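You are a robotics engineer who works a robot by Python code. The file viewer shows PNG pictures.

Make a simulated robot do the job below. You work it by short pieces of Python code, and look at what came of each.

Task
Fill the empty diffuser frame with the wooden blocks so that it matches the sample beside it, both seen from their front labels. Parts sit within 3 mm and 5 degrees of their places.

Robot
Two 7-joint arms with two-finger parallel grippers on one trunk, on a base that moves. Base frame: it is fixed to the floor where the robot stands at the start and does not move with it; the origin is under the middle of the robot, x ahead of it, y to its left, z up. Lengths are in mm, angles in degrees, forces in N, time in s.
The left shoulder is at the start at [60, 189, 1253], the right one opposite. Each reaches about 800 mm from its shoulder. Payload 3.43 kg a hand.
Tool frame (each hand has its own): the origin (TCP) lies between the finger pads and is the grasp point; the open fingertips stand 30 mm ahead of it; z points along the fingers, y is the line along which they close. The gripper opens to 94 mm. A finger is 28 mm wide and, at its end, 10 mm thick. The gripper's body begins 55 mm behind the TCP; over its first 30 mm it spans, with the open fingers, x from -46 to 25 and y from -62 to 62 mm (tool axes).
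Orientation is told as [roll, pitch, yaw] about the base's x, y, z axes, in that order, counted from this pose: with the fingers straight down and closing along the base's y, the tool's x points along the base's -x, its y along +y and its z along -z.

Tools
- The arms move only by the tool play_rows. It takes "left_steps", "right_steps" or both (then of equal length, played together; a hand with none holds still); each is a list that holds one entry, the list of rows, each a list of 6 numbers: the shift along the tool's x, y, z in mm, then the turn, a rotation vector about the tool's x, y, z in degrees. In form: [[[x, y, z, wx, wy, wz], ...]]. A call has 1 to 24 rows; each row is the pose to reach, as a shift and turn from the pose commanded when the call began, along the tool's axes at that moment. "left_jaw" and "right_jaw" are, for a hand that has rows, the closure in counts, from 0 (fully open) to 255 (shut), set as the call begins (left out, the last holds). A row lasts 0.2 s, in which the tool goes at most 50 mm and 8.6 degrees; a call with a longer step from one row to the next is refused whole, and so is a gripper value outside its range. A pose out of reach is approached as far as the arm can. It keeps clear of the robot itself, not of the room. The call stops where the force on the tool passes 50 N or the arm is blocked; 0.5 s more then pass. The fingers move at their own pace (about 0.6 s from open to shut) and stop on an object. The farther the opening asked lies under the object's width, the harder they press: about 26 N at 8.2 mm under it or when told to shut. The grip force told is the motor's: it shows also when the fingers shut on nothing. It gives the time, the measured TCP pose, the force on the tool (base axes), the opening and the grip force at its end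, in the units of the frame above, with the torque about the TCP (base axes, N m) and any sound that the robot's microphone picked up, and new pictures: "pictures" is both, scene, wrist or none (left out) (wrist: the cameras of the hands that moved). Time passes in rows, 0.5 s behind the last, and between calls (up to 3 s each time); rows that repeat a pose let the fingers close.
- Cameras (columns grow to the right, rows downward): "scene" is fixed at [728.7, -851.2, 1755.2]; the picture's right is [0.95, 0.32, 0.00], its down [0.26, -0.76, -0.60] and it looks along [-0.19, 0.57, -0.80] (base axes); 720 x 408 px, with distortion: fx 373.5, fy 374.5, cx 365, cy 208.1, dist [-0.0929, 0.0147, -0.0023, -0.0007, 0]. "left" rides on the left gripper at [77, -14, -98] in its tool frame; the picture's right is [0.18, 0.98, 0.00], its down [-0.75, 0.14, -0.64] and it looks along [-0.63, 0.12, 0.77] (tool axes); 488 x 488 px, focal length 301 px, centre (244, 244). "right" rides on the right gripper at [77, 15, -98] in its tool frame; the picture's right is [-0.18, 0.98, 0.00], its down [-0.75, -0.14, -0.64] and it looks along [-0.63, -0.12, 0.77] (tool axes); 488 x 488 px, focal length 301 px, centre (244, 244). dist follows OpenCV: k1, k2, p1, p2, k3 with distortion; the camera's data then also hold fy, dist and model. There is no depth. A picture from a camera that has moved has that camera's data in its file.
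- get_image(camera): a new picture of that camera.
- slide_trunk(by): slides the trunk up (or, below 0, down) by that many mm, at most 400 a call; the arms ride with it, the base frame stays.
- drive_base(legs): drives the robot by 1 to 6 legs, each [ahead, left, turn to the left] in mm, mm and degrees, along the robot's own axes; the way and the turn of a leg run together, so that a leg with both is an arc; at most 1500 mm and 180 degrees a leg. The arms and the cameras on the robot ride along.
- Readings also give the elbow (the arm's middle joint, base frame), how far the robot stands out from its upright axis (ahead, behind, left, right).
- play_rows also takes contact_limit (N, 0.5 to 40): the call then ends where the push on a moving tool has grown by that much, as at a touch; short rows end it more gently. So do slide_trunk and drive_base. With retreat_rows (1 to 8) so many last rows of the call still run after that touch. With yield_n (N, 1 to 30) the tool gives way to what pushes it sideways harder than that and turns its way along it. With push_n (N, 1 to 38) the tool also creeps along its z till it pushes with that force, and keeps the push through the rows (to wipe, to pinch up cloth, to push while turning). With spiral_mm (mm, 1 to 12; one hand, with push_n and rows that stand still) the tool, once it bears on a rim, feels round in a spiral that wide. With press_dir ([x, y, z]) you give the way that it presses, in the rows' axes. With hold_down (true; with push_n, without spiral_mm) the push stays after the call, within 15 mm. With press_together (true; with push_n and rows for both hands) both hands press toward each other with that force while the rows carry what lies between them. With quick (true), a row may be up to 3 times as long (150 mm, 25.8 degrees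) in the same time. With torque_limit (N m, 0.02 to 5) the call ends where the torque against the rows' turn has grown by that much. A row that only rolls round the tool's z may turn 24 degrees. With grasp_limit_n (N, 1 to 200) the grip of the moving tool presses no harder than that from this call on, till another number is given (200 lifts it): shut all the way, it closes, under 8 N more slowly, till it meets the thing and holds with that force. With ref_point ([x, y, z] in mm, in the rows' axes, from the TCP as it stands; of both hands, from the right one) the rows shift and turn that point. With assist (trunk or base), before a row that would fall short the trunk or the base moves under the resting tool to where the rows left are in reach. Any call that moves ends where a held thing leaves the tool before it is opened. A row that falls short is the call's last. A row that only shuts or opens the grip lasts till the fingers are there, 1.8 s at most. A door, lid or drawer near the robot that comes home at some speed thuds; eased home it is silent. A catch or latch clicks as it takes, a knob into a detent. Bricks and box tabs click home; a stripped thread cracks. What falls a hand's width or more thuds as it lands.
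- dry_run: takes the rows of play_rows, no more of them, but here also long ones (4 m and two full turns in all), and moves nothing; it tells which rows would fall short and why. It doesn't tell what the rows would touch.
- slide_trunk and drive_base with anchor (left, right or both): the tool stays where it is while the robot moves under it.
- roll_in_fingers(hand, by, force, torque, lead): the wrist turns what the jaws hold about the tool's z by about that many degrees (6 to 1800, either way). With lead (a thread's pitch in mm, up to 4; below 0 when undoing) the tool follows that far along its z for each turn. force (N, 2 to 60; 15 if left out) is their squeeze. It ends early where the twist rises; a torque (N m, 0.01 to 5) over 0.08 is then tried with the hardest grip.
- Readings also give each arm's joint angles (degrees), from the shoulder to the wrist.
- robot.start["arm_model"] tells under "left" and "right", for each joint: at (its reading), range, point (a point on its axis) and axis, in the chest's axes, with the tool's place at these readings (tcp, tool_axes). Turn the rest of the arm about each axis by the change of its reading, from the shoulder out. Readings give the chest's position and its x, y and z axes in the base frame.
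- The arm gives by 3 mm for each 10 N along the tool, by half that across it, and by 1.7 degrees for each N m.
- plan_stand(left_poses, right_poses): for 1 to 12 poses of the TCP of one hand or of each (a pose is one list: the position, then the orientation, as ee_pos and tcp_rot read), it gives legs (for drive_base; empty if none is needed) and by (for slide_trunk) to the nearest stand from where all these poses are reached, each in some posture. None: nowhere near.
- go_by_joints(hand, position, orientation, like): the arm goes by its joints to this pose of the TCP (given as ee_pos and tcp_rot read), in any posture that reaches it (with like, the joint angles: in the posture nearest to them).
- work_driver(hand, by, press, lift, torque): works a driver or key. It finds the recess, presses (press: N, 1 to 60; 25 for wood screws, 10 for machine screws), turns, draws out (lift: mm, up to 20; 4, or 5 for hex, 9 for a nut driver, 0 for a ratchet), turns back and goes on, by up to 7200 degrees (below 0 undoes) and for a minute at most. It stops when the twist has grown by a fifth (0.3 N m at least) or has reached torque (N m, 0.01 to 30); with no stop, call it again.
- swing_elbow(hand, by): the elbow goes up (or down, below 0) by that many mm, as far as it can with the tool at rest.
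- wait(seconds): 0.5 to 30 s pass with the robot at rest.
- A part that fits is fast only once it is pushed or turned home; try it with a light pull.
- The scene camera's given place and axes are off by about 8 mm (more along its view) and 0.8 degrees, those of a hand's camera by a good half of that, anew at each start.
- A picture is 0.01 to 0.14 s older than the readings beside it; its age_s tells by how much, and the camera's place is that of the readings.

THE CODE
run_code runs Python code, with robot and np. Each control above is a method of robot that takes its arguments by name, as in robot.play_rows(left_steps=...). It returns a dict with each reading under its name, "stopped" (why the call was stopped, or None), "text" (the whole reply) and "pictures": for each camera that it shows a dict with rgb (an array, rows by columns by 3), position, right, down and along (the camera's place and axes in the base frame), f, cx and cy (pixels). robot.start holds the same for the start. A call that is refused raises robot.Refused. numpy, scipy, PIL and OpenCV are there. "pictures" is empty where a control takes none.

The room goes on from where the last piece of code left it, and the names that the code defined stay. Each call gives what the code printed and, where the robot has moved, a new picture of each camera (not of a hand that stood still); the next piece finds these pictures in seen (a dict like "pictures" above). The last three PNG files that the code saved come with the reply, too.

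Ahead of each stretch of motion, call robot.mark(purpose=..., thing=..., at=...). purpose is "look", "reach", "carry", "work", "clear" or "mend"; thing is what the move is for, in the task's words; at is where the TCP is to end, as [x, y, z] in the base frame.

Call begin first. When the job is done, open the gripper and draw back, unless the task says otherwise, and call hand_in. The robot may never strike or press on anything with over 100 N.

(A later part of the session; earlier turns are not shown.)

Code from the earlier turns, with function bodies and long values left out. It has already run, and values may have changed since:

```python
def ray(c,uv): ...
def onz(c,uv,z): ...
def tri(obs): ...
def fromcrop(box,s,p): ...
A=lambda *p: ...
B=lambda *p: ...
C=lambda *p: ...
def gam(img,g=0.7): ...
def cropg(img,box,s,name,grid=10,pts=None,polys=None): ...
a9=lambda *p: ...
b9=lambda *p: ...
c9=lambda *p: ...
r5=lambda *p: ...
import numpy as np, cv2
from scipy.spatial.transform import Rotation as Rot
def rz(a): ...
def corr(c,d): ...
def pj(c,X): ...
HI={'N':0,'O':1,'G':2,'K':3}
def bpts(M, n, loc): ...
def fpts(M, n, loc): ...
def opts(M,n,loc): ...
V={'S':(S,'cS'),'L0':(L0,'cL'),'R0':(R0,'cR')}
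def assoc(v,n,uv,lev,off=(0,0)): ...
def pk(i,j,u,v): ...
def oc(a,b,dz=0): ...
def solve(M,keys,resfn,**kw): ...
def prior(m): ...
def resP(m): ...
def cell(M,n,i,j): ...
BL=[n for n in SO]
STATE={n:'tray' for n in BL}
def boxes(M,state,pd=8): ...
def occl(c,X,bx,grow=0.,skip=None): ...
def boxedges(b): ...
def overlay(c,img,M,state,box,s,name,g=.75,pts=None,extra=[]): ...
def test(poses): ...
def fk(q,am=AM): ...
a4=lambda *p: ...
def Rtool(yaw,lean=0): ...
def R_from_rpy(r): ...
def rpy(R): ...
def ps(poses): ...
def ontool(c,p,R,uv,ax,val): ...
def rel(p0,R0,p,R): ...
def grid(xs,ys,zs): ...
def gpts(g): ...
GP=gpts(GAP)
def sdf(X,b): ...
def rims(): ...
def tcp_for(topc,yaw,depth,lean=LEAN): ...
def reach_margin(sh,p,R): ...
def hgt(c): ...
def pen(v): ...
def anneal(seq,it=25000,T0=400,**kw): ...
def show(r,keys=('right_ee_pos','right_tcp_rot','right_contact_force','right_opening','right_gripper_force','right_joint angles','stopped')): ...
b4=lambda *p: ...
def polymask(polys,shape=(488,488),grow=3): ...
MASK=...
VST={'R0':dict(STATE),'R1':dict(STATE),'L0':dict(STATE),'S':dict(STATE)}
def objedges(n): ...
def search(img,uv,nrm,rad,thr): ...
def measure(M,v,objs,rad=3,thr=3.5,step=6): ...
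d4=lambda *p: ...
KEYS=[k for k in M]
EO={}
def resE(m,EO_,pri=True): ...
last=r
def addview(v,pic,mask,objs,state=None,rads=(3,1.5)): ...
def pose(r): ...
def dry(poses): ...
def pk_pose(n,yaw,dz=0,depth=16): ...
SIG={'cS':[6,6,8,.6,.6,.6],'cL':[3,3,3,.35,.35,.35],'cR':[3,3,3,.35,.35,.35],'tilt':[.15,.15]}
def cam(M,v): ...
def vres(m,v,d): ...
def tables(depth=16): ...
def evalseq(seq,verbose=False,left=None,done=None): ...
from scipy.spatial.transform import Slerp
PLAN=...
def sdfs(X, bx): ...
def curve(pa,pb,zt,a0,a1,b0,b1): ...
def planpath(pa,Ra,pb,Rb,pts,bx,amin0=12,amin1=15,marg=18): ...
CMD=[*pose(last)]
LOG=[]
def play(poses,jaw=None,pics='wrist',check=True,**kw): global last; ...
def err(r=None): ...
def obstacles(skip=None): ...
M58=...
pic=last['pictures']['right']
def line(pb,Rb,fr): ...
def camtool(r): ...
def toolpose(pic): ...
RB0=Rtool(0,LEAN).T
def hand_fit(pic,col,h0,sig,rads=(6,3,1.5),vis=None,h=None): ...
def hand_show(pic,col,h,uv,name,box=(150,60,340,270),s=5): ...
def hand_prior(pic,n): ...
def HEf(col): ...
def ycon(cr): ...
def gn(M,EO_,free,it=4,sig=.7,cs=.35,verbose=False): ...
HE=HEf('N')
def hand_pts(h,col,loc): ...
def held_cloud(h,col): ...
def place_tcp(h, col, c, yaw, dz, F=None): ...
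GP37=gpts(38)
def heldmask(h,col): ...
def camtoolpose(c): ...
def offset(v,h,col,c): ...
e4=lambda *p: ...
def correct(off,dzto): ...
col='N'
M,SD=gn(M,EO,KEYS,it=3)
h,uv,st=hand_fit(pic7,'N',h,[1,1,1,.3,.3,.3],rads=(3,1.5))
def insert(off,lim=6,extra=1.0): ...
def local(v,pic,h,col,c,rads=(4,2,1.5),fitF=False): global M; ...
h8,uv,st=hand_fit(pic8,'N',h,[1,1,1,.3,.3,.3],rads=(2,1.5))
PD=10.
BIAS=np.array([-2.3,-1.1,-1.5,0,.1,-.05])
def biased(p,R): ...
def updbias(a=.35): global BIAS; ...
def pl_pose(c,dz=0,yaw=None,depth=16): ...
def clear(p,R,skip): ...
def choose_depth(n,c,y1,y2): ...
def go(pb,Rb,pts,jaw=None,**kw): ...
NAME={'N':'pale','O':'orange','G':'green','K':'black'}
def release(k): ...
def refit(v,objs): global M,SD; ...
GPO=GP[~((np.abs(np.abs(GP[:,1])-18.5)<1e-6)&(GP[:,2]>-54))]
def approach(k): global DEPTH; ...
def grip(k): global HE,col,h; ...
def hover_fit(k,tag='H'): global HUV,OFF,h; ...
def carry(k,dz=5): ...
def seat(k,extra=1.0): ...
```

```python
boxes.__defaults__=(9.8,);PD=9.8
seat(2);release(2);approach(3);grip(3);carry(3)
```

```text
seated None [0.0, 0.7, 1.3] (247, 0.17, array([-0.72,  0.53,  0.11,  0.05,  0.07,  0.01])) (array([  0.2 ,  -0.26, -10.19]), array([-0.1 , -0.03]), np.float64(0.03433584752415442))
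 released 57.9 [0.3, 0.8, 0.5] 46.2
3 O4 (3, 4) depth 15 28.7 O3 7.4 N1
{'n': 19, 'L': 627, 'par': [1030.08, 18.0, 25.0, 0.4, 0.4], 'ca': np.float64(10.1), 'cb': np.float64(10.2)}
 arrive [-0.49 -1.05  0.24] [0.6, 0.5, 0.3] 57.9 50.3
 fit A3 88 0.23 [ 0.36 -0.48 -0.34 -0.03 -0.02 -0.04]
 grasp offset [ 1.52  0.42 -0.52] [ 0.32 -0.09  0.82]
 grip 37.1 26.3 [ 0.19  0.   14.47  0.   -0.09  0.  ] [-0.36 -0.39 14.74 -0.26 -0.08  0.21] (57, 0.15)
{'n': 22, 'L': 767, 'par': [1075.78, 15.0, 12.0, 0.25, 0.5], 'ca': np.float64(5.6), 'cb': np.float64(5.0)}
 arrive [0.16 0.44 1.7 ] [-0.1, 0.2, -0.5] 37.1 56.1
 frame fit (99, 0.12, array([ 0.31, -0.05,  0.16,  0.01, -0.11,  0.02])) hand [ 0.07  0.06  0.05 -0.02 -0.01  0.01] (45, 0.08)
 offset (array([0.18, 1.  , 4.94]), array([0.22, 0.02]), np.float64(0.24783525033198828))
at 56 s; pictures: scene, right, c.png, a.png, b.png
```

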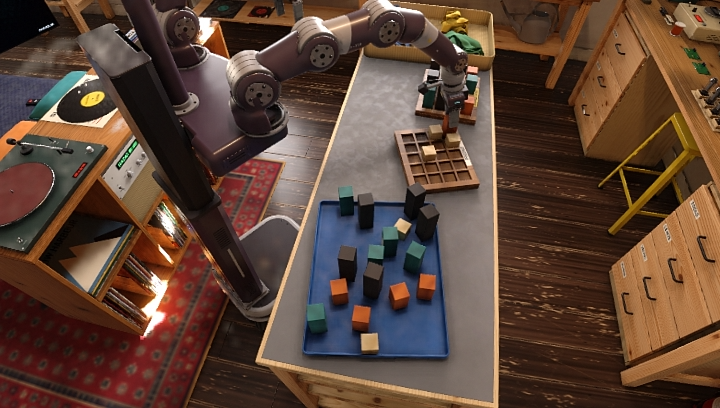

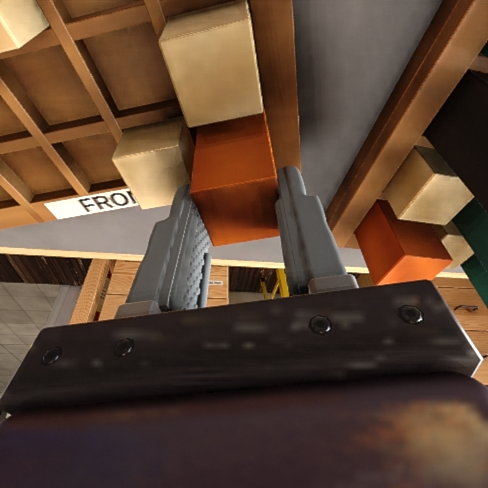

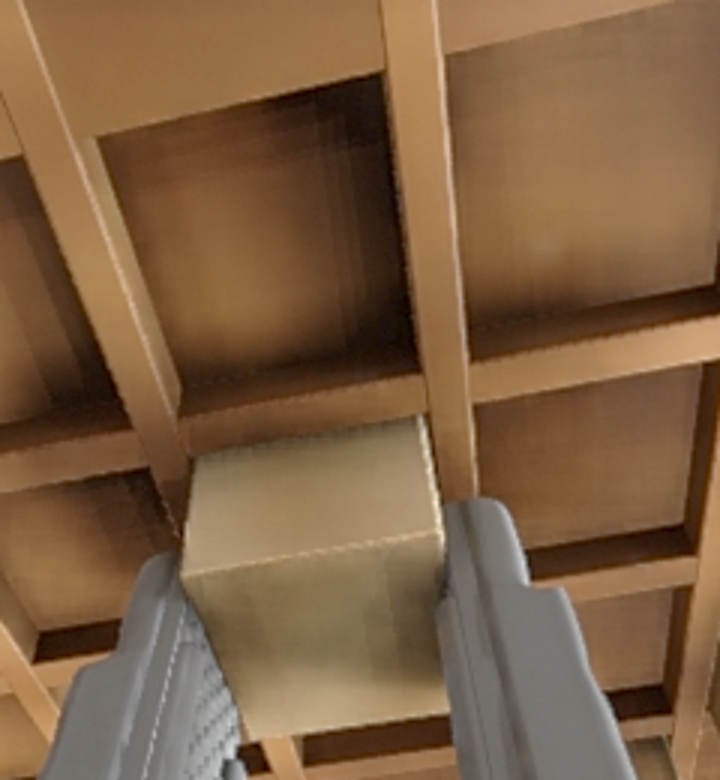

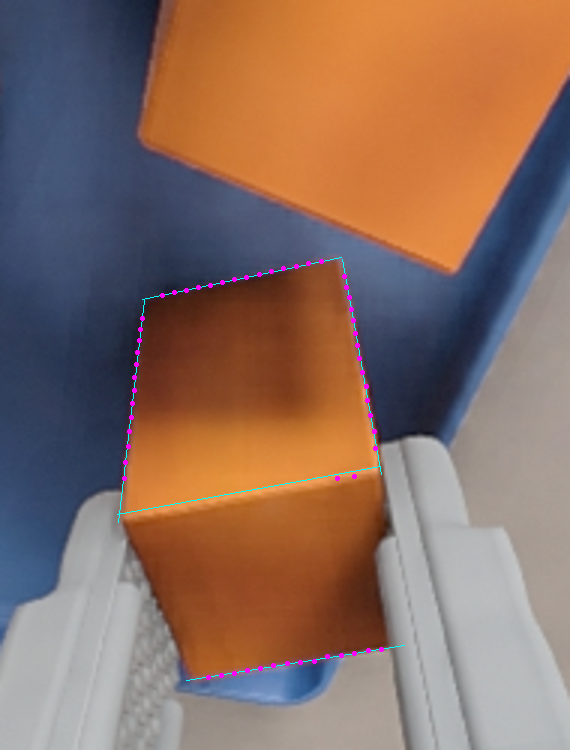

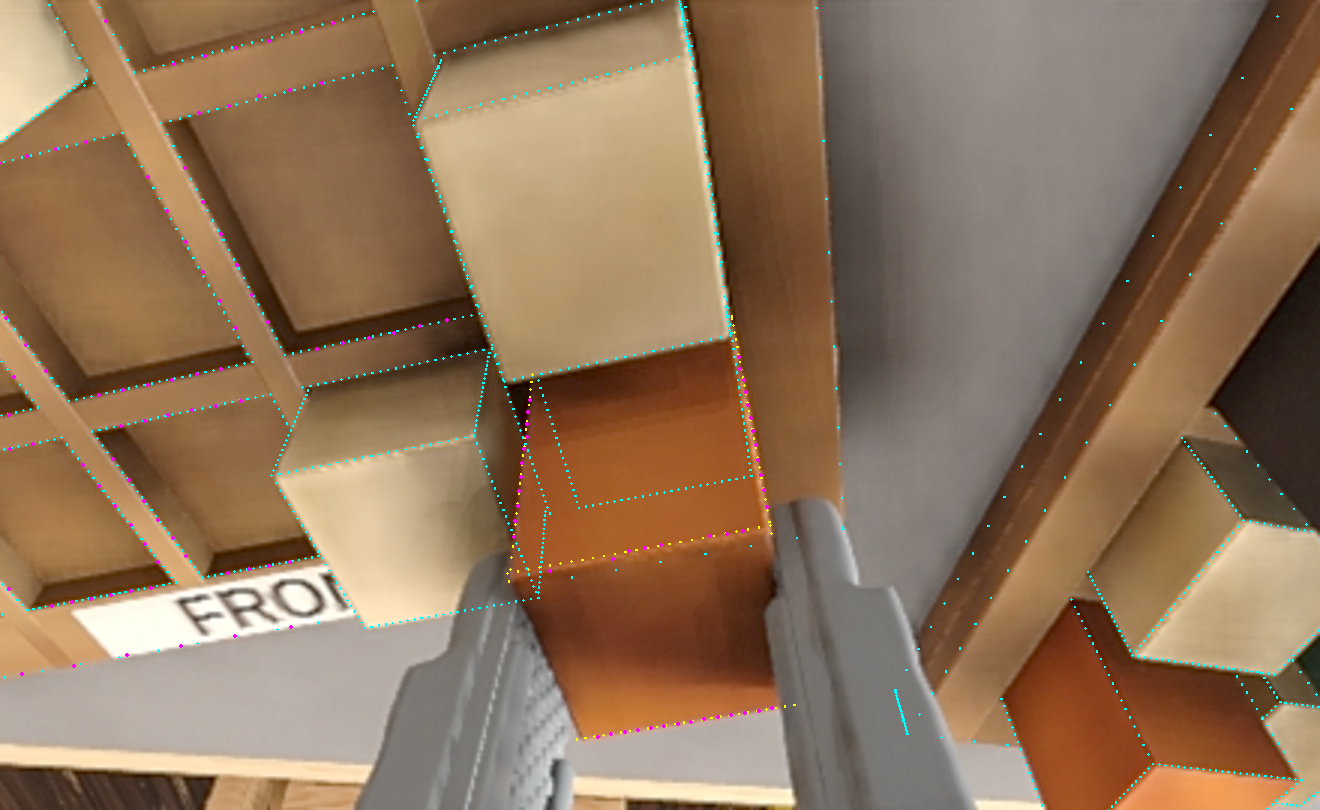

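```python
def opts(M,n,loc):
    if n in('F','SM'): return fpts(M,n,loc)
    if n[0]=='Q':
        loc=np.atleast_2d(loc);c=QC[n];dx,dy,da=M[n];RF=rz(M['F'][2])
        return (loc*np.array([M['w'][0],M['w'][0],M['H'][HI[n[1]]]]))@rz(M['F'][2]+da).T+cell(M,'F',*c)+RF@np.array([dx,dy,-PD])
    return bpts(M,n,loc)
QC={}
def addQ():
    for n,s in STATE.items():
        if isinstance(s,tuple) and 'Q'+n not in QC: QC['Q'+n]=s;M['Q'+n]=np.zeros(3);SIG['Q'+n]=[.4,.4,.6];KEYS.append('Q'+n)
_occl=occl
def occl(c,X,bx,grow=0.,skip=None): return _occl(c,X,bx,grow,skip[1:] if skip and skip[0]=='Q' else skip)
def local(v,pic,h,col,c,rads=(4,2,1.5),mask=None):
    global M
    addQ();V[v]=(pic,'cR');MASK[v]=heldmask(h,col) if mask is None else mask;VST[v]=dict(STATE);M['p'+v]=np.zeros(6)
    for rad in rads:
        EO[v]=measure(M,v,['F']+list(QC),rad);M,_=gn(M,{v:EO[v]},[],it=3,cs=rad*.25)
    M2,sd=gn(M,{v:EO[v]},[q for q in QC if q in EO[v]],it=3);M['p'+v]=M2['p'+v]
    r0=vres(M2,v,EO[v]);return len(EO[v].get('F',[[]])[0]),len(r0),round(float(np.median(np.abs(r0))),2),M['p'+v]
def hover_fit(k,tag='H'):
    global h,OFF,HUV
    n,c,y1,y2=PLAN[k];pic=last['pictures']['right'];v=tag+str(k)
    lf=local(v,pic,h,col,c)
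    cw=cam(M,v);pw,Rw=camtoolpose(cw);bx=obstacles()
    h2,HUV,st=hand_fit(pic,col,h,[.4,.3,.3,.2,.2,.2],rads=(2,1.5),vis=lambda X:~occl(cw,X@Rw.T+pw,bx,2))
    print(' frame fit',lf,'hand',h2-h,st);h=h2;OFF=offset(v,h,col,c);print(' offset',OFF)
    ex=[tuple(hand_pts(h,col,np.array(e))@Rw.T+pw) for e in HE]
    overlay(cw,pic['rgb'],M,STATE,(20,0,460,290),3,'b.png',pts=np.vstack([o[1] for o in EO[v].values()]+[HUV]),extra=ex,g=.65)
    return lf
hover_fit(3)
assert np.abs(OFF[0][:2]-[.18,1.]).max()<.5
seat(3);release(3);approach(4);grip(4);carry(4)
```

```text
frame fit (98, 153, 0.14, array([ 0.28, -0.1 ,  0.23,  0.01, -0.11,  0.03])) hand [ 0.01  0.02  0.01 -0.02 -0.02  0.01] (45, 0.08)
 offset (array([0.2 , 0.95, 4.84]), array([0.21, 0.05]), np.float64(0.2720444163149196))
 seated None [-0.7, 2.8, 0.3] (88, 138, 0.15, array([-0.55,  0.04,  0.1 , -0.03,  0.03,  0.05])) (array([  0.15,  -0.47, -10.04]), array([-0.21, -0.07]), np.float64(-0.2273877038145642))
 released 57.9 [-1.6, 0.5, 0.5] 58.1
4 G1 (0, 4) depth 24 13.0 K1 44.3 N5
{'n': 17, 'L': 543, 'par': [1032.22, 18.0, 36.0, 0.5, 0.12], 'ca': np.float64(7.1), 'cb': np.float64(10.2)}
 arrive [ 6.4  -1.56  2.47] [-0.5, -0.1, -0.2] 57.9 63.0
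 fit A4 109 0.14 [ 0.7  -0.11  0.35  0.02 -0.15 -0.03]
 grasp offset [5.83 3.69 2.69] [ 0.08  0.15 -0.31]
Traceback (most recent call last):
  File "code36", line 33, in <module>
    seat(3);release(3);approach(4);grip(4);carry(4)
                       ~~~~~~~~^^^
  File "code32", line 10, in approach
    assert np.abs(d).max()<4.5 and np.abs(a).max()<5
           ^^^^^^^^^^^^^^^^^^^^^^^^^^^^^^^^^^^^^^^^^
AssertionError
at 63 s; pictures: scene, right, b.png, c.png
```

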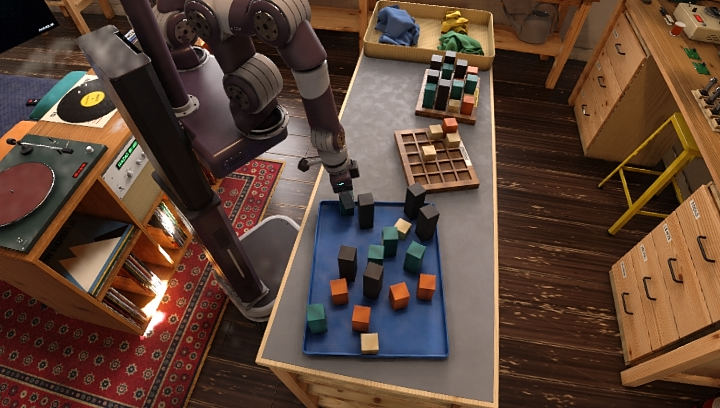

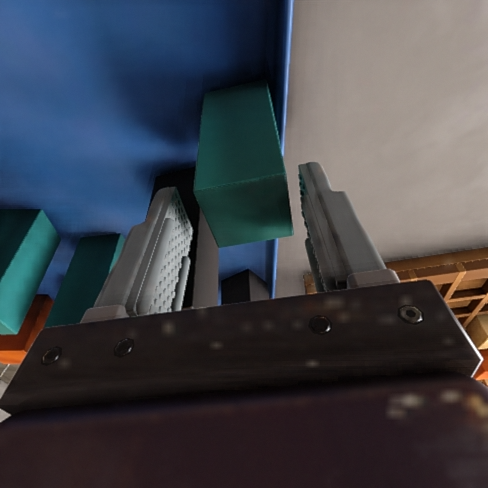

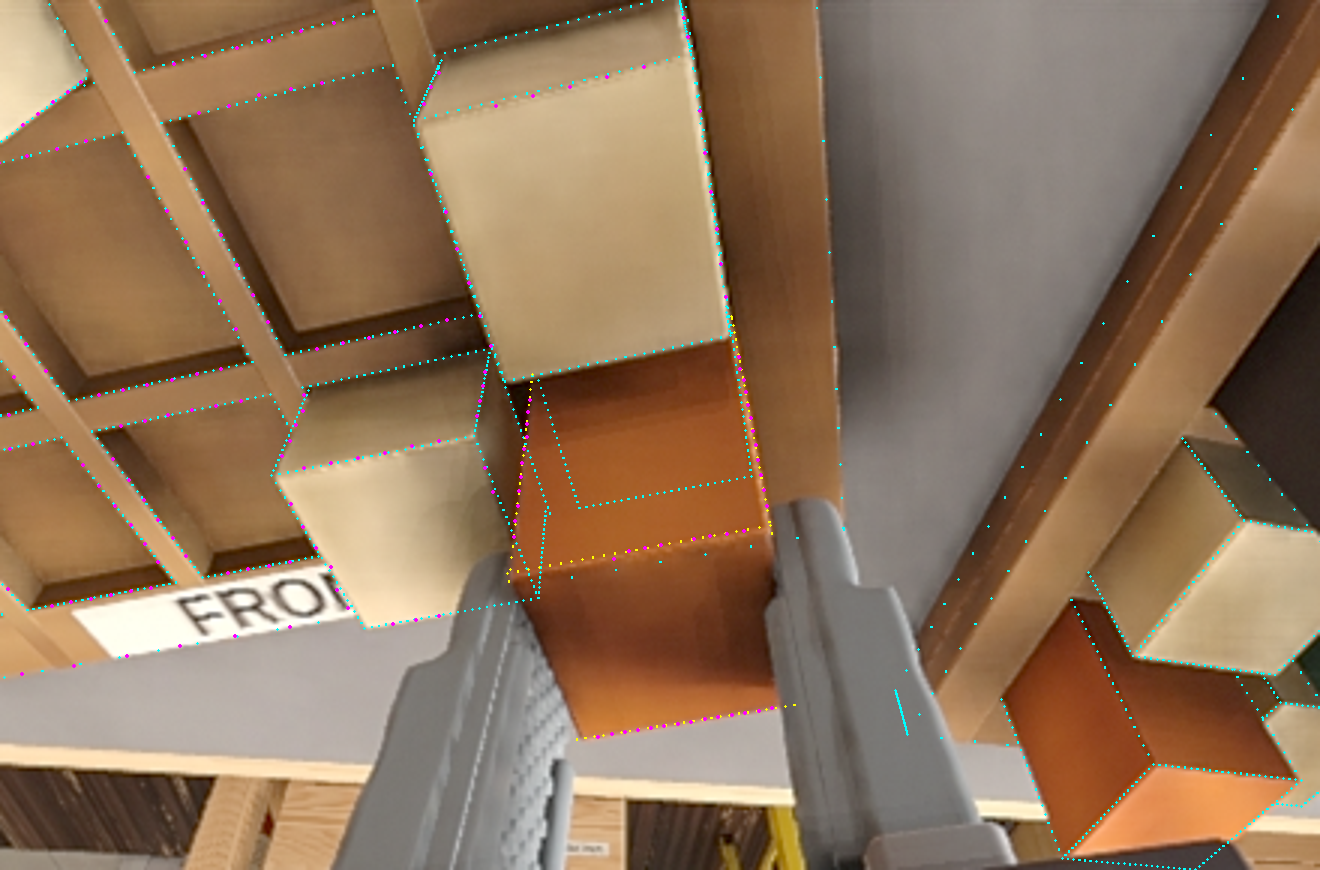

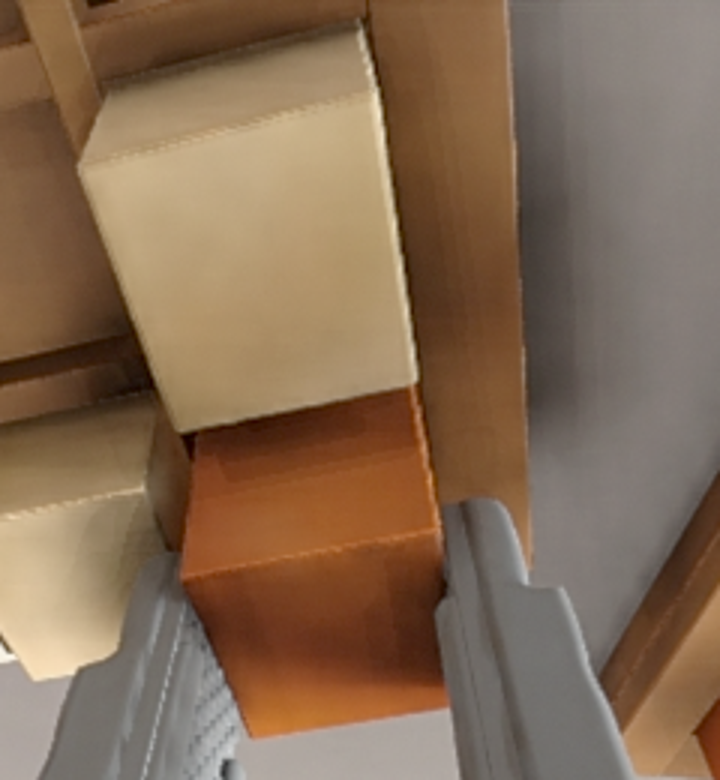

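```python
print(last['text'])
g=robot.get_image(camera='right')['pictures']['right'];print(g['position']-last['pictures']['right']['position'])
print(BIAS,[ (x['right_joint angles']) for x in LOG[-8:]])
```

```text
clock: 63.0
left_ee_pos: [105.6, 264.2, 1140.4]
left_tcp_rot: [0.0, 0.1, 62.9]
left_contact_force: [0.1, 0.8, 0.4]
left_wrist_torque: [-0.04, -0.02, 0.01]
left_opening: 93.6
left_gripper_force: 0.0
left_joint angles: [3.5, 23.4, 8.2, 103.4, 0.8, 44.6, -4.1]
left_elbow: [4.6, 59.8, 1512.3]
right_ee_pos: [501.4, -277.7, 962.7]
right_tcp_rot: [0.0, -10.1, 24.5]
right_contact_force: [-0.5, -0.1, -0.2]
right_wrist_torque: [0.01, 0.01, 0.0]
right_opening: 57.9
right_gripper_force: 0.0
right_joint angles: [71.2, -19.6, 86.8, 103.2, 85.9, 5.8, -118.1]
right_elbow: [378.6, -287.6, 1429.4]
right joints allow a turn about the tool's z of: [360.0, -80.0]
trunk travel left (down, up): [-826.0, 164.0]
robot x, y, heading: [75.5, -238.9, 63.3]
stands out: [509.0, 248.0, 264.0, 444.0]
chest position: [90.5, -232.7, 1252.0]
chest axes: [[0.4532, 0.8914, -0.0091], [-0.8913, 0.4533, 0.0087], [0.0119, 0.0042, 0.9999]]
stops so far: 1
[0. 0. 0.]
[ 0.19 -1.36  0.28 -0.01  0.08  0.01] [[29.6, 55.8, 11.2, 89.5, -6.6, 12.6, 13.7], [29.6, 56.0, 11.1, 89.4, -6.1, 12.6, 13.2], [88.2, 72.9, 1.7, 57.3, -5.0, 38.2, 25.6], [88.2, 73.0, 1.7, 57.3, -5.2, 38.4, 25.8], [21.1, 70.7, 0.7, 58.2, -4.3, 40.4, 19.0], [21.3, 71.9, 1.4, 57.8, -4.2, 38.4, 19.3], [21.4, 71.9, 1.5, 57.9, -4.1, 38.4, 19.1], [71.2, -19.6, 86.8, 103.2, 85.9, 5.8, -118.1]]
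at 63 s; pictures: none, as the robot has not moved
```

```python
BIAS=(BIAS-.35*err())/.65;print(BIAS)
def recenter(k):
    n,c,y1,y2=PLAN[k];v='A%d'%k
    pb,Rb=pk_pose(n,y1,0,DEPTH);p,R=camtoolpose(cam(M,v))
    r=play(line(CMD[0]+pb-p,Rb@R.T@CMD[1],[.6,1]));show(r)
    EO[v+'x']=EO.pop(v);V[v+'x']=V[v];M['p'+v+'x']=M.pop('p'+v)
    objs=[m for m in BL if STATE[m]=='tray'];addview(v,r['pictures']['right'],M58,objs,rads=(4,));refit(v,objs)
    pb,Rb=pk_pose(n,y1,0,DEPTH);p,R=camtoolpose(cam(M,v));d=(pb-p)@R;print(' grasp offset',d,Rot.from_matrix(R.T@Rb).as_rotvec(degrees=True),err())
recenter(4)
```

```text
[-2.05 -0.81 -0.58 -0.02  0.11  0.08]
{'ee_pos': [489.9, -275.3, 957.3], 'tcp_rot': [0.7, -9.1, 25.0], 'contact_force': [-0.5, -0.2, -0.3], 'opening': 57.9, 'gripper_force': 0.0, 'joint angles': [71.0, -20.4, 88.7, 103.2, 85.8, 5.8, -118.4], 'stopped': None}
 fit A4 86 0.17 [ 0.24 -0.26 -0.2   0.02 -0.03 -0.  ]
 grasp offset [-3.73 -2.82 -2.  ] [ 0.59 -0.85  0.07] [-0.82 -1.14  0.16  0.41  1.13  0.2 ]
at 64 s; pictures: scene, right
```

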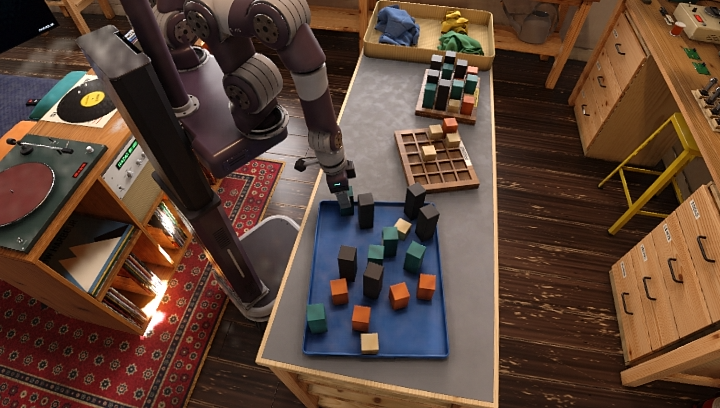

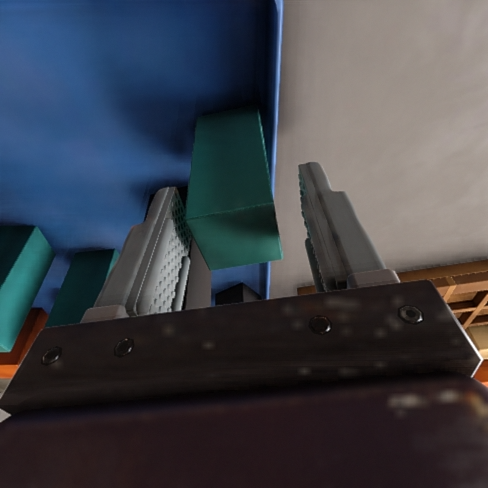

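```python
def grip(k):
    global h,col,HE,M
    n,c,y1,y2=PLAN[k];col=n[0];HE=HEf(col)
    r=play([tuple(CMD)],jaw=255);pic=r['pictures']['right'];STATE[n]='hand'
    def pri(p,R):
        t=(np.r_[M[n][:2],M['z0'][0]+hgt(col)]-p)@R;up=RB0.T@(R.T@[0,0,1.]);return np.r_[t[0],0,t[2],0,np.degrees(up[0]),0]
    ha=pri(*camtoolpose(cam(M,'A%d'%k)));hb=pri(*toolpose(pic))
    h0=ha if np.abs(ha-hb)[:3].max()<1.8 and abs(ha[4]-hb[4])<.4 else hb
    bx=obstacles();cw=corr(pic,M['cR']);pw,Rw=toolpose(pic)
    h,uv,st=hand_fit(pic,col,h0,[1.5,.4,.7,.25,.25,.3],rads=(4,2,1.5),vis=lambda X:~occl(cw,X@Rw.T+pw,bx,2))
    print(' grip',r['right_opening'],r['right_gripper_force'],r['right_contact_force'],ha,hb,h,st);hand_show(pic,col,h,uv,'a.png',box=(150,20,340,280),s=3)
    assert 35<r['right_opening']<38.5
grip(4);show(last);print(err())
```

```text
grip 39.6 25.8 [1.8, -0.7, 5.7] [-5.9   0.    3.97  0.   -0.85  0.  ] [-4.78  0.    4.19  0.   -0.67  0.  ] [-5.25 -0.18  4.21 -0.1  -0.77  0.14] (46, 0.36)
Traceback (most recent call last):
  File "code39", line 14, in <module>
    grip(4);show(last);print(err())
    ~~~~^^^
  File "code39", line 13, in grip
    assert 35<r['right_opening']<38.5
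           ^^^^^^^^^^^^^^^^^^^^^^^^^^
AssertionError
at 65 s; pictures: scene, right, a.png
```

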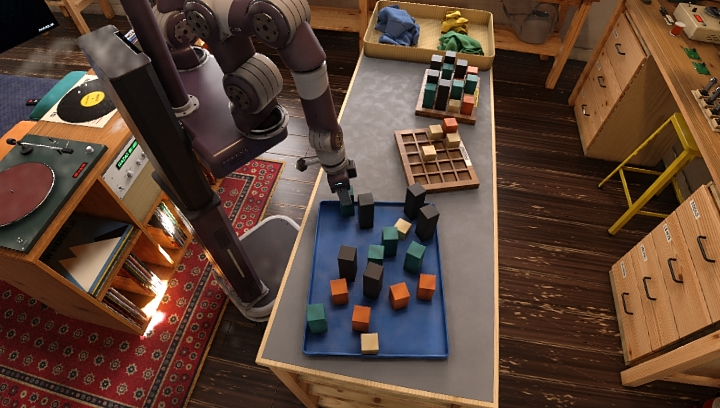

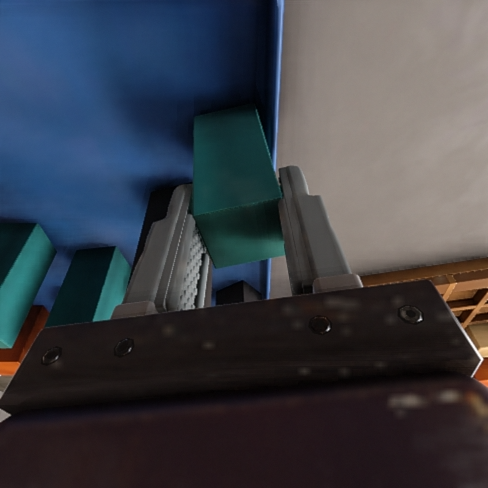

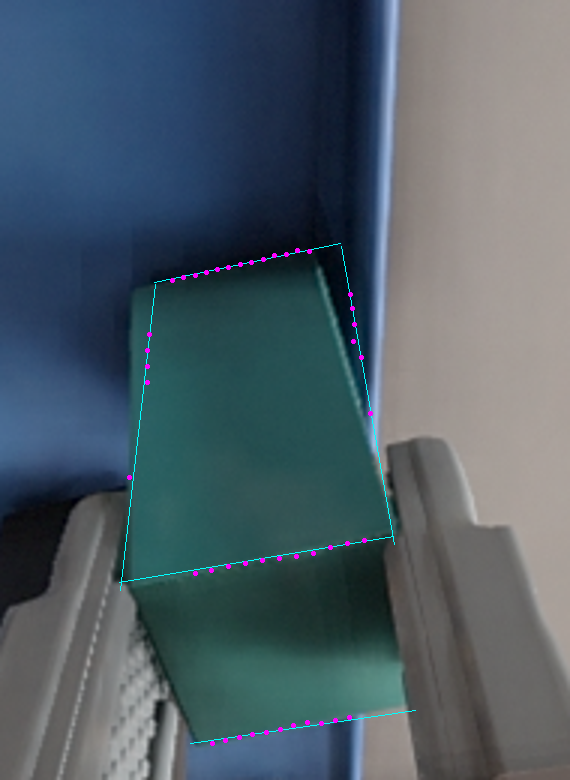

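```python
k=4;n,c,y1,y2=PLAN[k];h=np.array([-5.2,-.2,4.2,0,-.75,0]);dz=14
pb,Rb=place_tcp(h,col,c,y2,dz)
robot.mark(purpose='carry',thing='green wooden block',at=(pb-[0,0,dz+PD]).round().tolist())
r=go(pb,Rb,np.vstack([GP37,held_cloud(h,col)]),amin0=35,amin1=12,marg=22);show(r)
pic=r['pictures']['right']
h2,uv,st=hand_fit(pic,col,h,[2,.5,1.5,1,1,.5],rads=(6,3,1.5));print(h2,st);hand_show(pic,col,h2,uv,'a.png',box=(150,20,340,280),s=4)
h=h2;hover_fit(4)
```

```text
{'n': 14, 'L': 408, 'par': [1030.01, 35.0, 12.0, 0.5, 0.5], 'ca': np.float64(-3.7), 'cb': np.float64(14.0)}
Traceback (most recent call last):
  File "code40", line 5, in <module>
    r=go(pb,Rb,np.vstack([GP37,held_cloud(h,col)]),amin0=35,amin1=12,marg=22);show(r)
  File "code31", line 21, in go
    r=play([biased(p,R) for p,R in path],jaw=jaw)
  File "code22", line 58, in play
    if 'every row' not in t: raise RuntimeError(t)
                             ^^^^^^^^^^^^^^^^^^^^^
RuntimeError: right hand would fall short: row 9, 10, 11, 12, 13, 14 (row 9: joint 5 at its end (1 is at the shoulder); short by 10.0 mm and 0.0 degrees; another posture of the arm reaches the last pose; with assist the robot looks for a place from which the rows are in reach)
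at 65 s; pictures: scene
```

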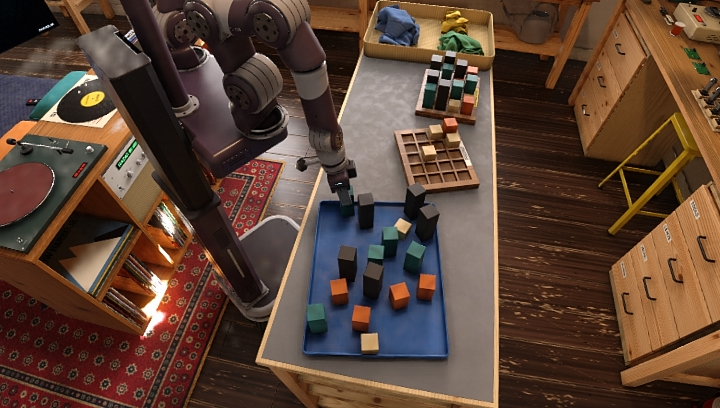

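```python
def planpath(pa,Ra,pb,Rb,pts,bx,amin0=12,amin1=15,marg=18,dlean=0,zup=0,slow=1.):
    D=np.linalg.norm((pb-pa)[:2]);sl=Slerp([0,1],Rot.from_matrix([Ra,Rb]))
    def rot(u):
        w=np.clip((u-.02)/.96,0,1);R=sl(.7*w+.3*(3*w*w-2*w**3))
        return (R*Rot.from_euler('y',(dlean*np.sin(np.pi*w))[:,None],degrees=True)).as_matrix()
    us=np.unique(np.r_[np.linspace(0,1,41),np.array([1,2,4,7,11,16,22,30])/D,1-np.array([1,2,4,7,11,16,22,30])/D].clip(0,1))
    base=np.einsum('uij,pj->upi',rot(us),pts);base[...,:2]+=(pa[:2]+(pb-pa)[:2]*us[:,None])[:,None,:]
    ca=sdfs(base[:1]+[0,0,pa[2]],bx)[0];cb=sdfs(base[-1:]+[0,0,pb[2]],bx)[0]
    need=np.minimum(marg,np.minimum(min(ca,8)-.5+.7*us*D,min(cb,8)-.5+.7*(1-us)*D))
    lo=np.full(len(us),900.);hi=np.full(len(us),1200.)
    for _ in range(8):
        mid=(lo+hi)/2;X=base.copy();X[...,2]+=mid[:,None];ok=sdfs(X,bx)>=need;hi=np.where(ok,mid,hi);lo=np.where(ok,lo,mid)
    best=None
    for zt in zup+np.arange(max(hi.max(),pa[2]+(amin0+25 if amin0 else -1e3),pb[2]+amin1+25),max(hi.max(),pa[2],pb[2])+90,8):
        for f0 in ((0,.25,.5,.7) if amin0 else (0,)):
          for f1 in (0,.25,.5,.7):
            a0=max(amin0,f0*(zt-pa[2]));a1=max(amin1,f1*(zt-pb[2]))
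            for b0 in (.12,.25,.4,.5):
              for b1 in (.12,.25,.4,.5):
                P,s=curve(pa,pb,zt,a0,a1,b0,b1)
                if best and s[-1]>=best[1][-1]: continue
                u=np.linalg.norm(P[:,:2]-pa[:2],axis=1)/D;m=(u>.5/D)&(u<1-.5/D)
                if (P[m,2]>=np.interp(u[m],us,hi)).all(): best=(P,s,u,(zt,a0,a1,b0,b1))
    P,s,u,par=best;Ls=s[-1]
    sg=np.linspace(0,Ls,400);ug=np.interp(sg,s,u);Rg=Rot.from_matrix(rot(ug));dang=np.r_[(Rg[:-1].inv()*Rg[1:]).magnitude(),0]*57.3/(Ls/399)
    for acc,dec in ((9*slow,7*slow),(9,7),(12,9),(16,12),(22,16)):
        v=np.minimum(np.minimum(48,7.8/(dang+1e-6)),np.minimum(np.sqrt(2*acc*sg+9),np.sqrt(2*dec*(Ls-sg)+4)))
        tt=np.r_[0,np.cumsum(np.diff(sg)/((v[1:]+v[:-1])/2))];n=int(np.ceil(tt[-1]))
        if n<=24: break
    sk=np.interp(np.arange(1,n+1)/n*tt[-1],tt,sg);Pk=np.stack([np.interp(sk,s,P[:,i]) for i in range(3)],1);Rk=rot(np.interp(sk,s,u).clip(0,1))
    return list(zip(Pk,Rk)),dict(n=n,L=round(Ls),par=np.round(par,2).tolist(),ca=float(round(ca,1)),cb=float(round(cb,1)))
def here(): return CMD[0]+BIAS[:3],Rot.from_rotvec(BIAS[3:],degrees=True).as_matrix()@CMD[1]
def drypath(path): return robot.dry_run(right_steps=[[rel(*CMD,*biased(p,R)) for p,R in path][:24]])['text']
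for dl,zu in [(0,30),(0,60),(8,0),(8,30),(14,0),(14,30),(20,30)]:
    path,info=planpath(*here(),pb,Rb,np.vstack([GP37,held_cloud(h,col)]),obstacles(),amin0=35,amin1=12,marg=22,dlean=dl,zup=zu,slow=.6);print(dl,zu,info,drypath(path)[:110])
```

```text
0 30 {'n': 19, 'L': 441, 'par': [1060.01, 35.0, 12.0, 0.5, 0.5], 'ca': -3.7, 'cb': 14.0} right hand would fall short: row 10, 11, 12, 13, 14, 15, 16, 17, 18, 19 (row 10: joint 5 at its end (1 is at t
0 60 {'n': 20, 'L': 480, 'par': [1090.01, 35.0, 12.0, 0.5, 0.5], 'ca': -3.7, 'cb': 14.0} every row is in reach
8 0 {'n': 18, 'L': 408, 'par': [1030.01, 35.0, 12.0, 0.5, 0.5], 'ca': -3.7, 'cb': 14.0} right hand would fall short: row 8 (row 8: joint 4 at its end (1 is at the shoulder); short by 41.0 mm and 2.0
8 30 {'n': 19, 'L': 441, 'par': [1060.01, 35.0, 12.0, 0.5, 0.5], 'ca': -3.7, 'cb': 14.0} right hand would fall short: row 7 (row 7: joint 4 at its end (1 is at the shoulder); short by 9.0 mm and 1.0 
14 0 {'n': 18, 'L': 408, 'par': [1030.01, 35.0, 12.0, 0.5, 0.5], 'ca': -3.7, 'cb': 14.0} right hand would fall short: row 7 (row 7: the arm can't take that pose from this posture; short by 29.0 mm an
14 30 {'n': 19, 'L': 441, 'par': [1060.01, 35.0, 12.0, 0.5, 0.5], 'ca': -3.7, 'cb': 14.0} right hand would fall short: row 7 (row 7: joint 4 at its end (1 is at the shoulder); short by 27.0 mm and 3.0
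20 30 {'n': 19, 'L': 441, 'par': [1060.01, 35.0, 12.0, 0.5, 0.5], 'ca': -3.7, 'cb': 14.0} every row is in reach
at 65 s; pictures: scene
```

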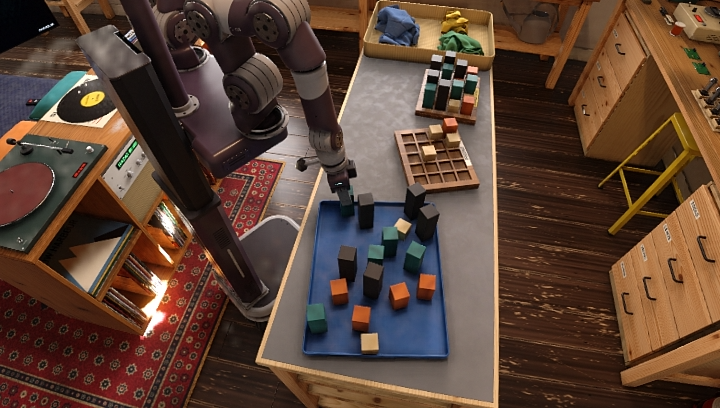

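```python
def go(pb,Rb,pts,jaw=None,variants=((0,0),(0,25),(0,50),(0,75)),**kw):
    for dl,zu in variants:
        path,info=planpath(*here(),pb,Rb,pts,obstacles(),dlean=dl,zup=zu,**kw);t=drypath(path)
        if 'every row' in t: break
        print('  dry',dl,zu,t[:120])
    else: raise RuntimeError('no path')
    print(info)
    r=play([biased(p,R) for p,R in path],jaw=jaw,check=False)
    if r['stopped']: raise RuntimeError(r['text'])
    d=pose(r)[0]-pb;print(' arrive',d,r['right_contact_force'],r['right_opening'],r['right_joint angles'],r['clock'])
    if np.abs(d).max()<3: updbias()
    return r
for zu in (45,75):
    path,info=planpath(*here(),pb,Rb,np.vstack([GP37,held_cloud(h,col)]),obstacles(),amin0=70,amin1=12,marg=22,zup=zu,slow=.6);print(zu,info,drypath(path)[:110])
robot.mark(purpose='carry',thing='green wooden block',at=(pb-[0,0,dz+PD]).round().tolist())
r=go(pb,Rb,np.vstack([GP37,held_cloud(h,col)]),amin0=70,amin1=12,marg=22,slow=.6,variants=((0,35),));show(r)
pic=r['pictures']['right']
h2,uv,st=hand_fit(pic,col,h,[2,.5,1.5,1,1,.5],rads=(6,3,1.5));print(h2,st);hand_show(pic,col,h2,uv,'a.png',box=(150,20,340,280),s=4)
h=h2;hover_fit(4)
```

```text
45 {'n': 20, 'L': 501, 'par': [1096.56, 70.0, 12.0, 0.5, 0.5], 'ca': -3.7, 'cb': 14.0} every row is in reach
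75 {'n': 21, 'L': 543, 'par': [1126.56, 70.0, 12.0, 0.5, 0.5], 'ca': -3.7, 'cb': 14.0} every row is in reach
{'n': 20, 'L': 488, 'par': [1086.56, 70.0, 12.0, 0.5, 0.5], 'ca': -3.7, 'cb': 14.0}
 arrive [ 0.23 -1.07  1.39] [0.1, 0.5, -0.9] 39.4 [16.0, 48.7, 0.8, 105.4, -12.6, 16.0, 32.7] 71.0
{'ee_pos': [593.2, 48.8, 994.4], 'tcp_rot': [0.1, -9.1, 26.0], 'contact_force': [0.1, 0.5, -0.9], 'opening': 39.4, 'gripper_force': 25.7, 'joint angles': [16.0, 48.7, 0.8, 105.4, -12.6, 16.0, 32.7], 'stopped': None}
[-5.48 -0.37  4.19  0.26 -0.39  0.49] (50, 0.42)
 frame fit (218, 265, 0.09, array([ 0.23, -0.28, -0.26, -0.04, -0.03, -0.  ])) hand [-0.04  0.02  0.02  0.07  0.02  0.06] (50, 0.32)
 offset (array([-0.26, -0.38, 13.71]), array([ 0.42, -0.53]), np.float64(0.756595406759196))
at 71 s; pictures: scene, right, a.png, b.png
```

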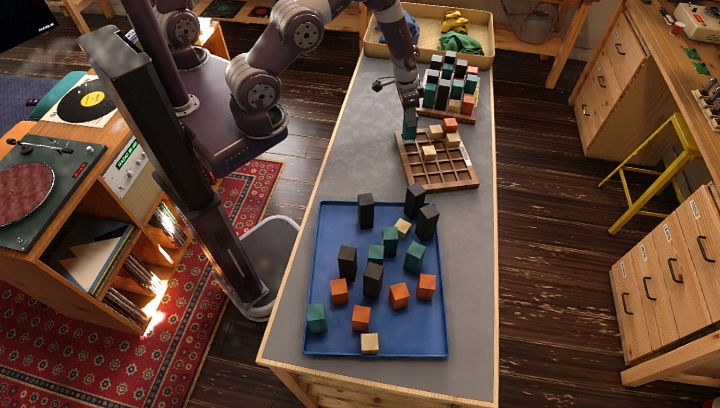

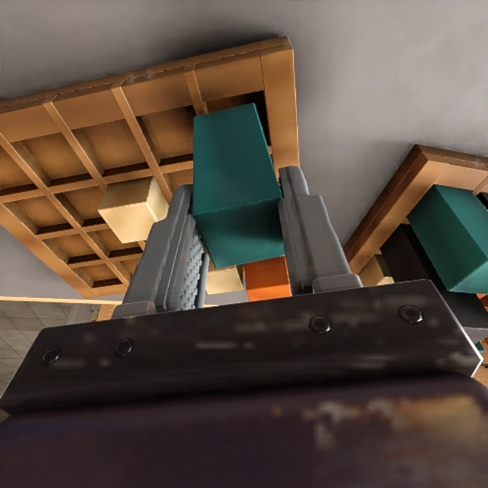

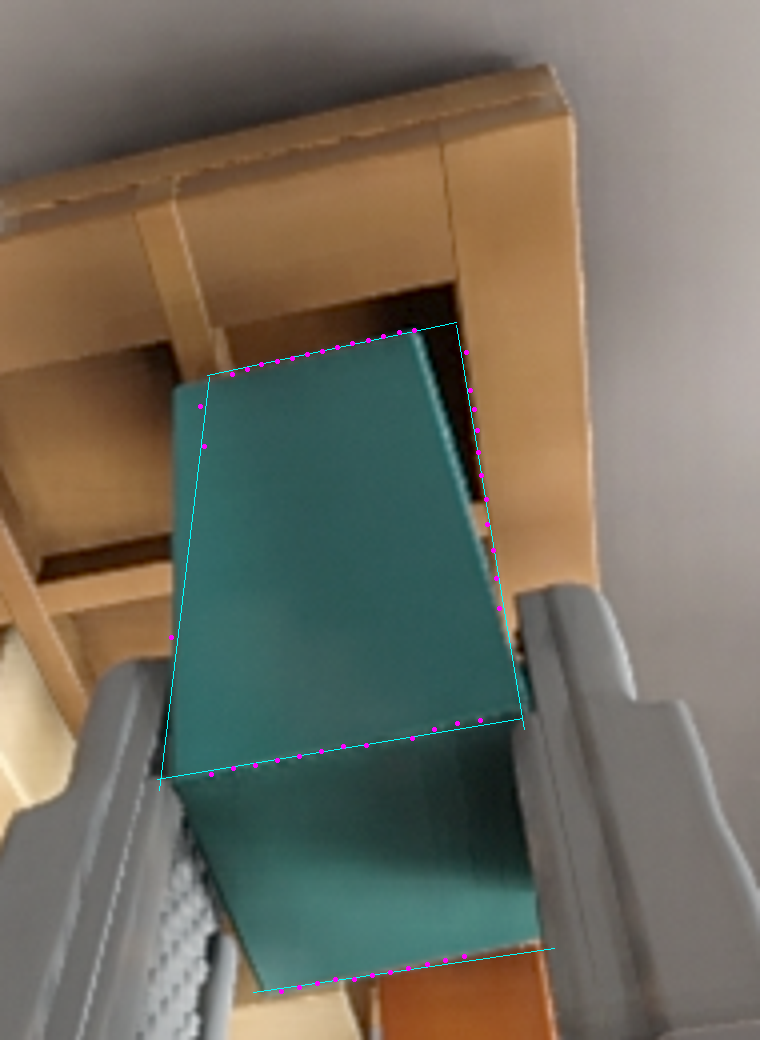

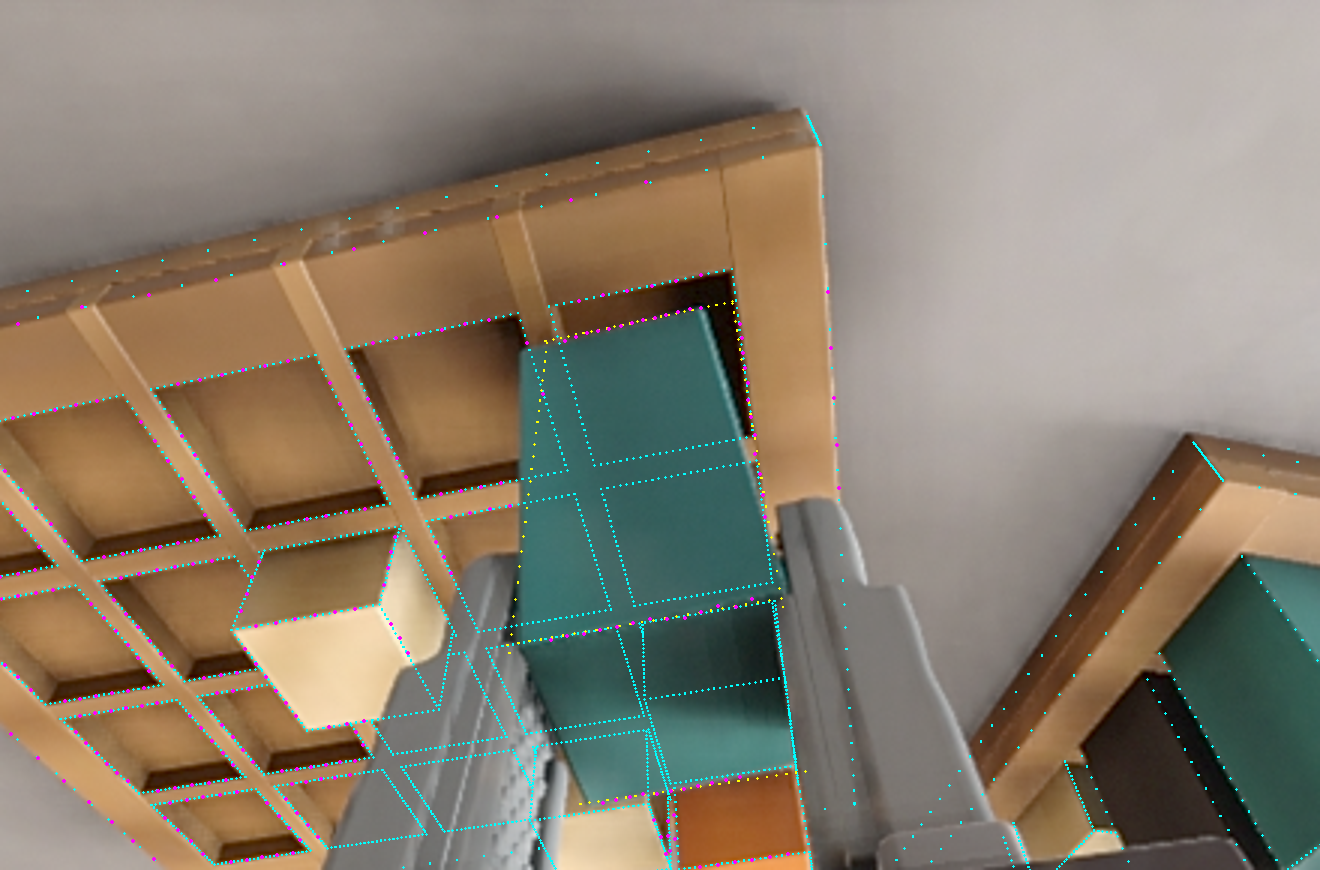

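```python
best=None
for roll in (-4,4):
    h0=np.array([-5.2,.8,4.2,roll,-.75,0]);h2,uv,st=hand_fit(pic,col,h0,[2,1.5,1.,2,.5,1.5],rads=(5,3,1.5));print(h2,st)
    if best is None or st[1]/st[0]<best[2][1]/best[2][0]: best=(h2,uv,st)
h=best[0];hand_show(pic,col,h,best[1],'a.png',box=(150,60,340,280),s=5)
hover_fit(4)
```

```text
[-5.45  0.69  4.52 -4.1  -0.51 -0.21] (59, 0.07)
[-5.4   3.11  4.41  0.35 -0.43  1.48] (51, 0.28)
 frame fit (221, 267, 0.09, array([ 0.18, -0.32, -0.21, -0.04, -0.03,  0.  ])) hand [-0.03 -0.    0.02  0.    0.02 -0.  ] (59, 0.07)
 offset (array([-0.  , -6.33, 13.52]), array([0.27, 3.92]), np.float64(0.01377614539870109))
at 71 s; pictures: a.png, b.png
```

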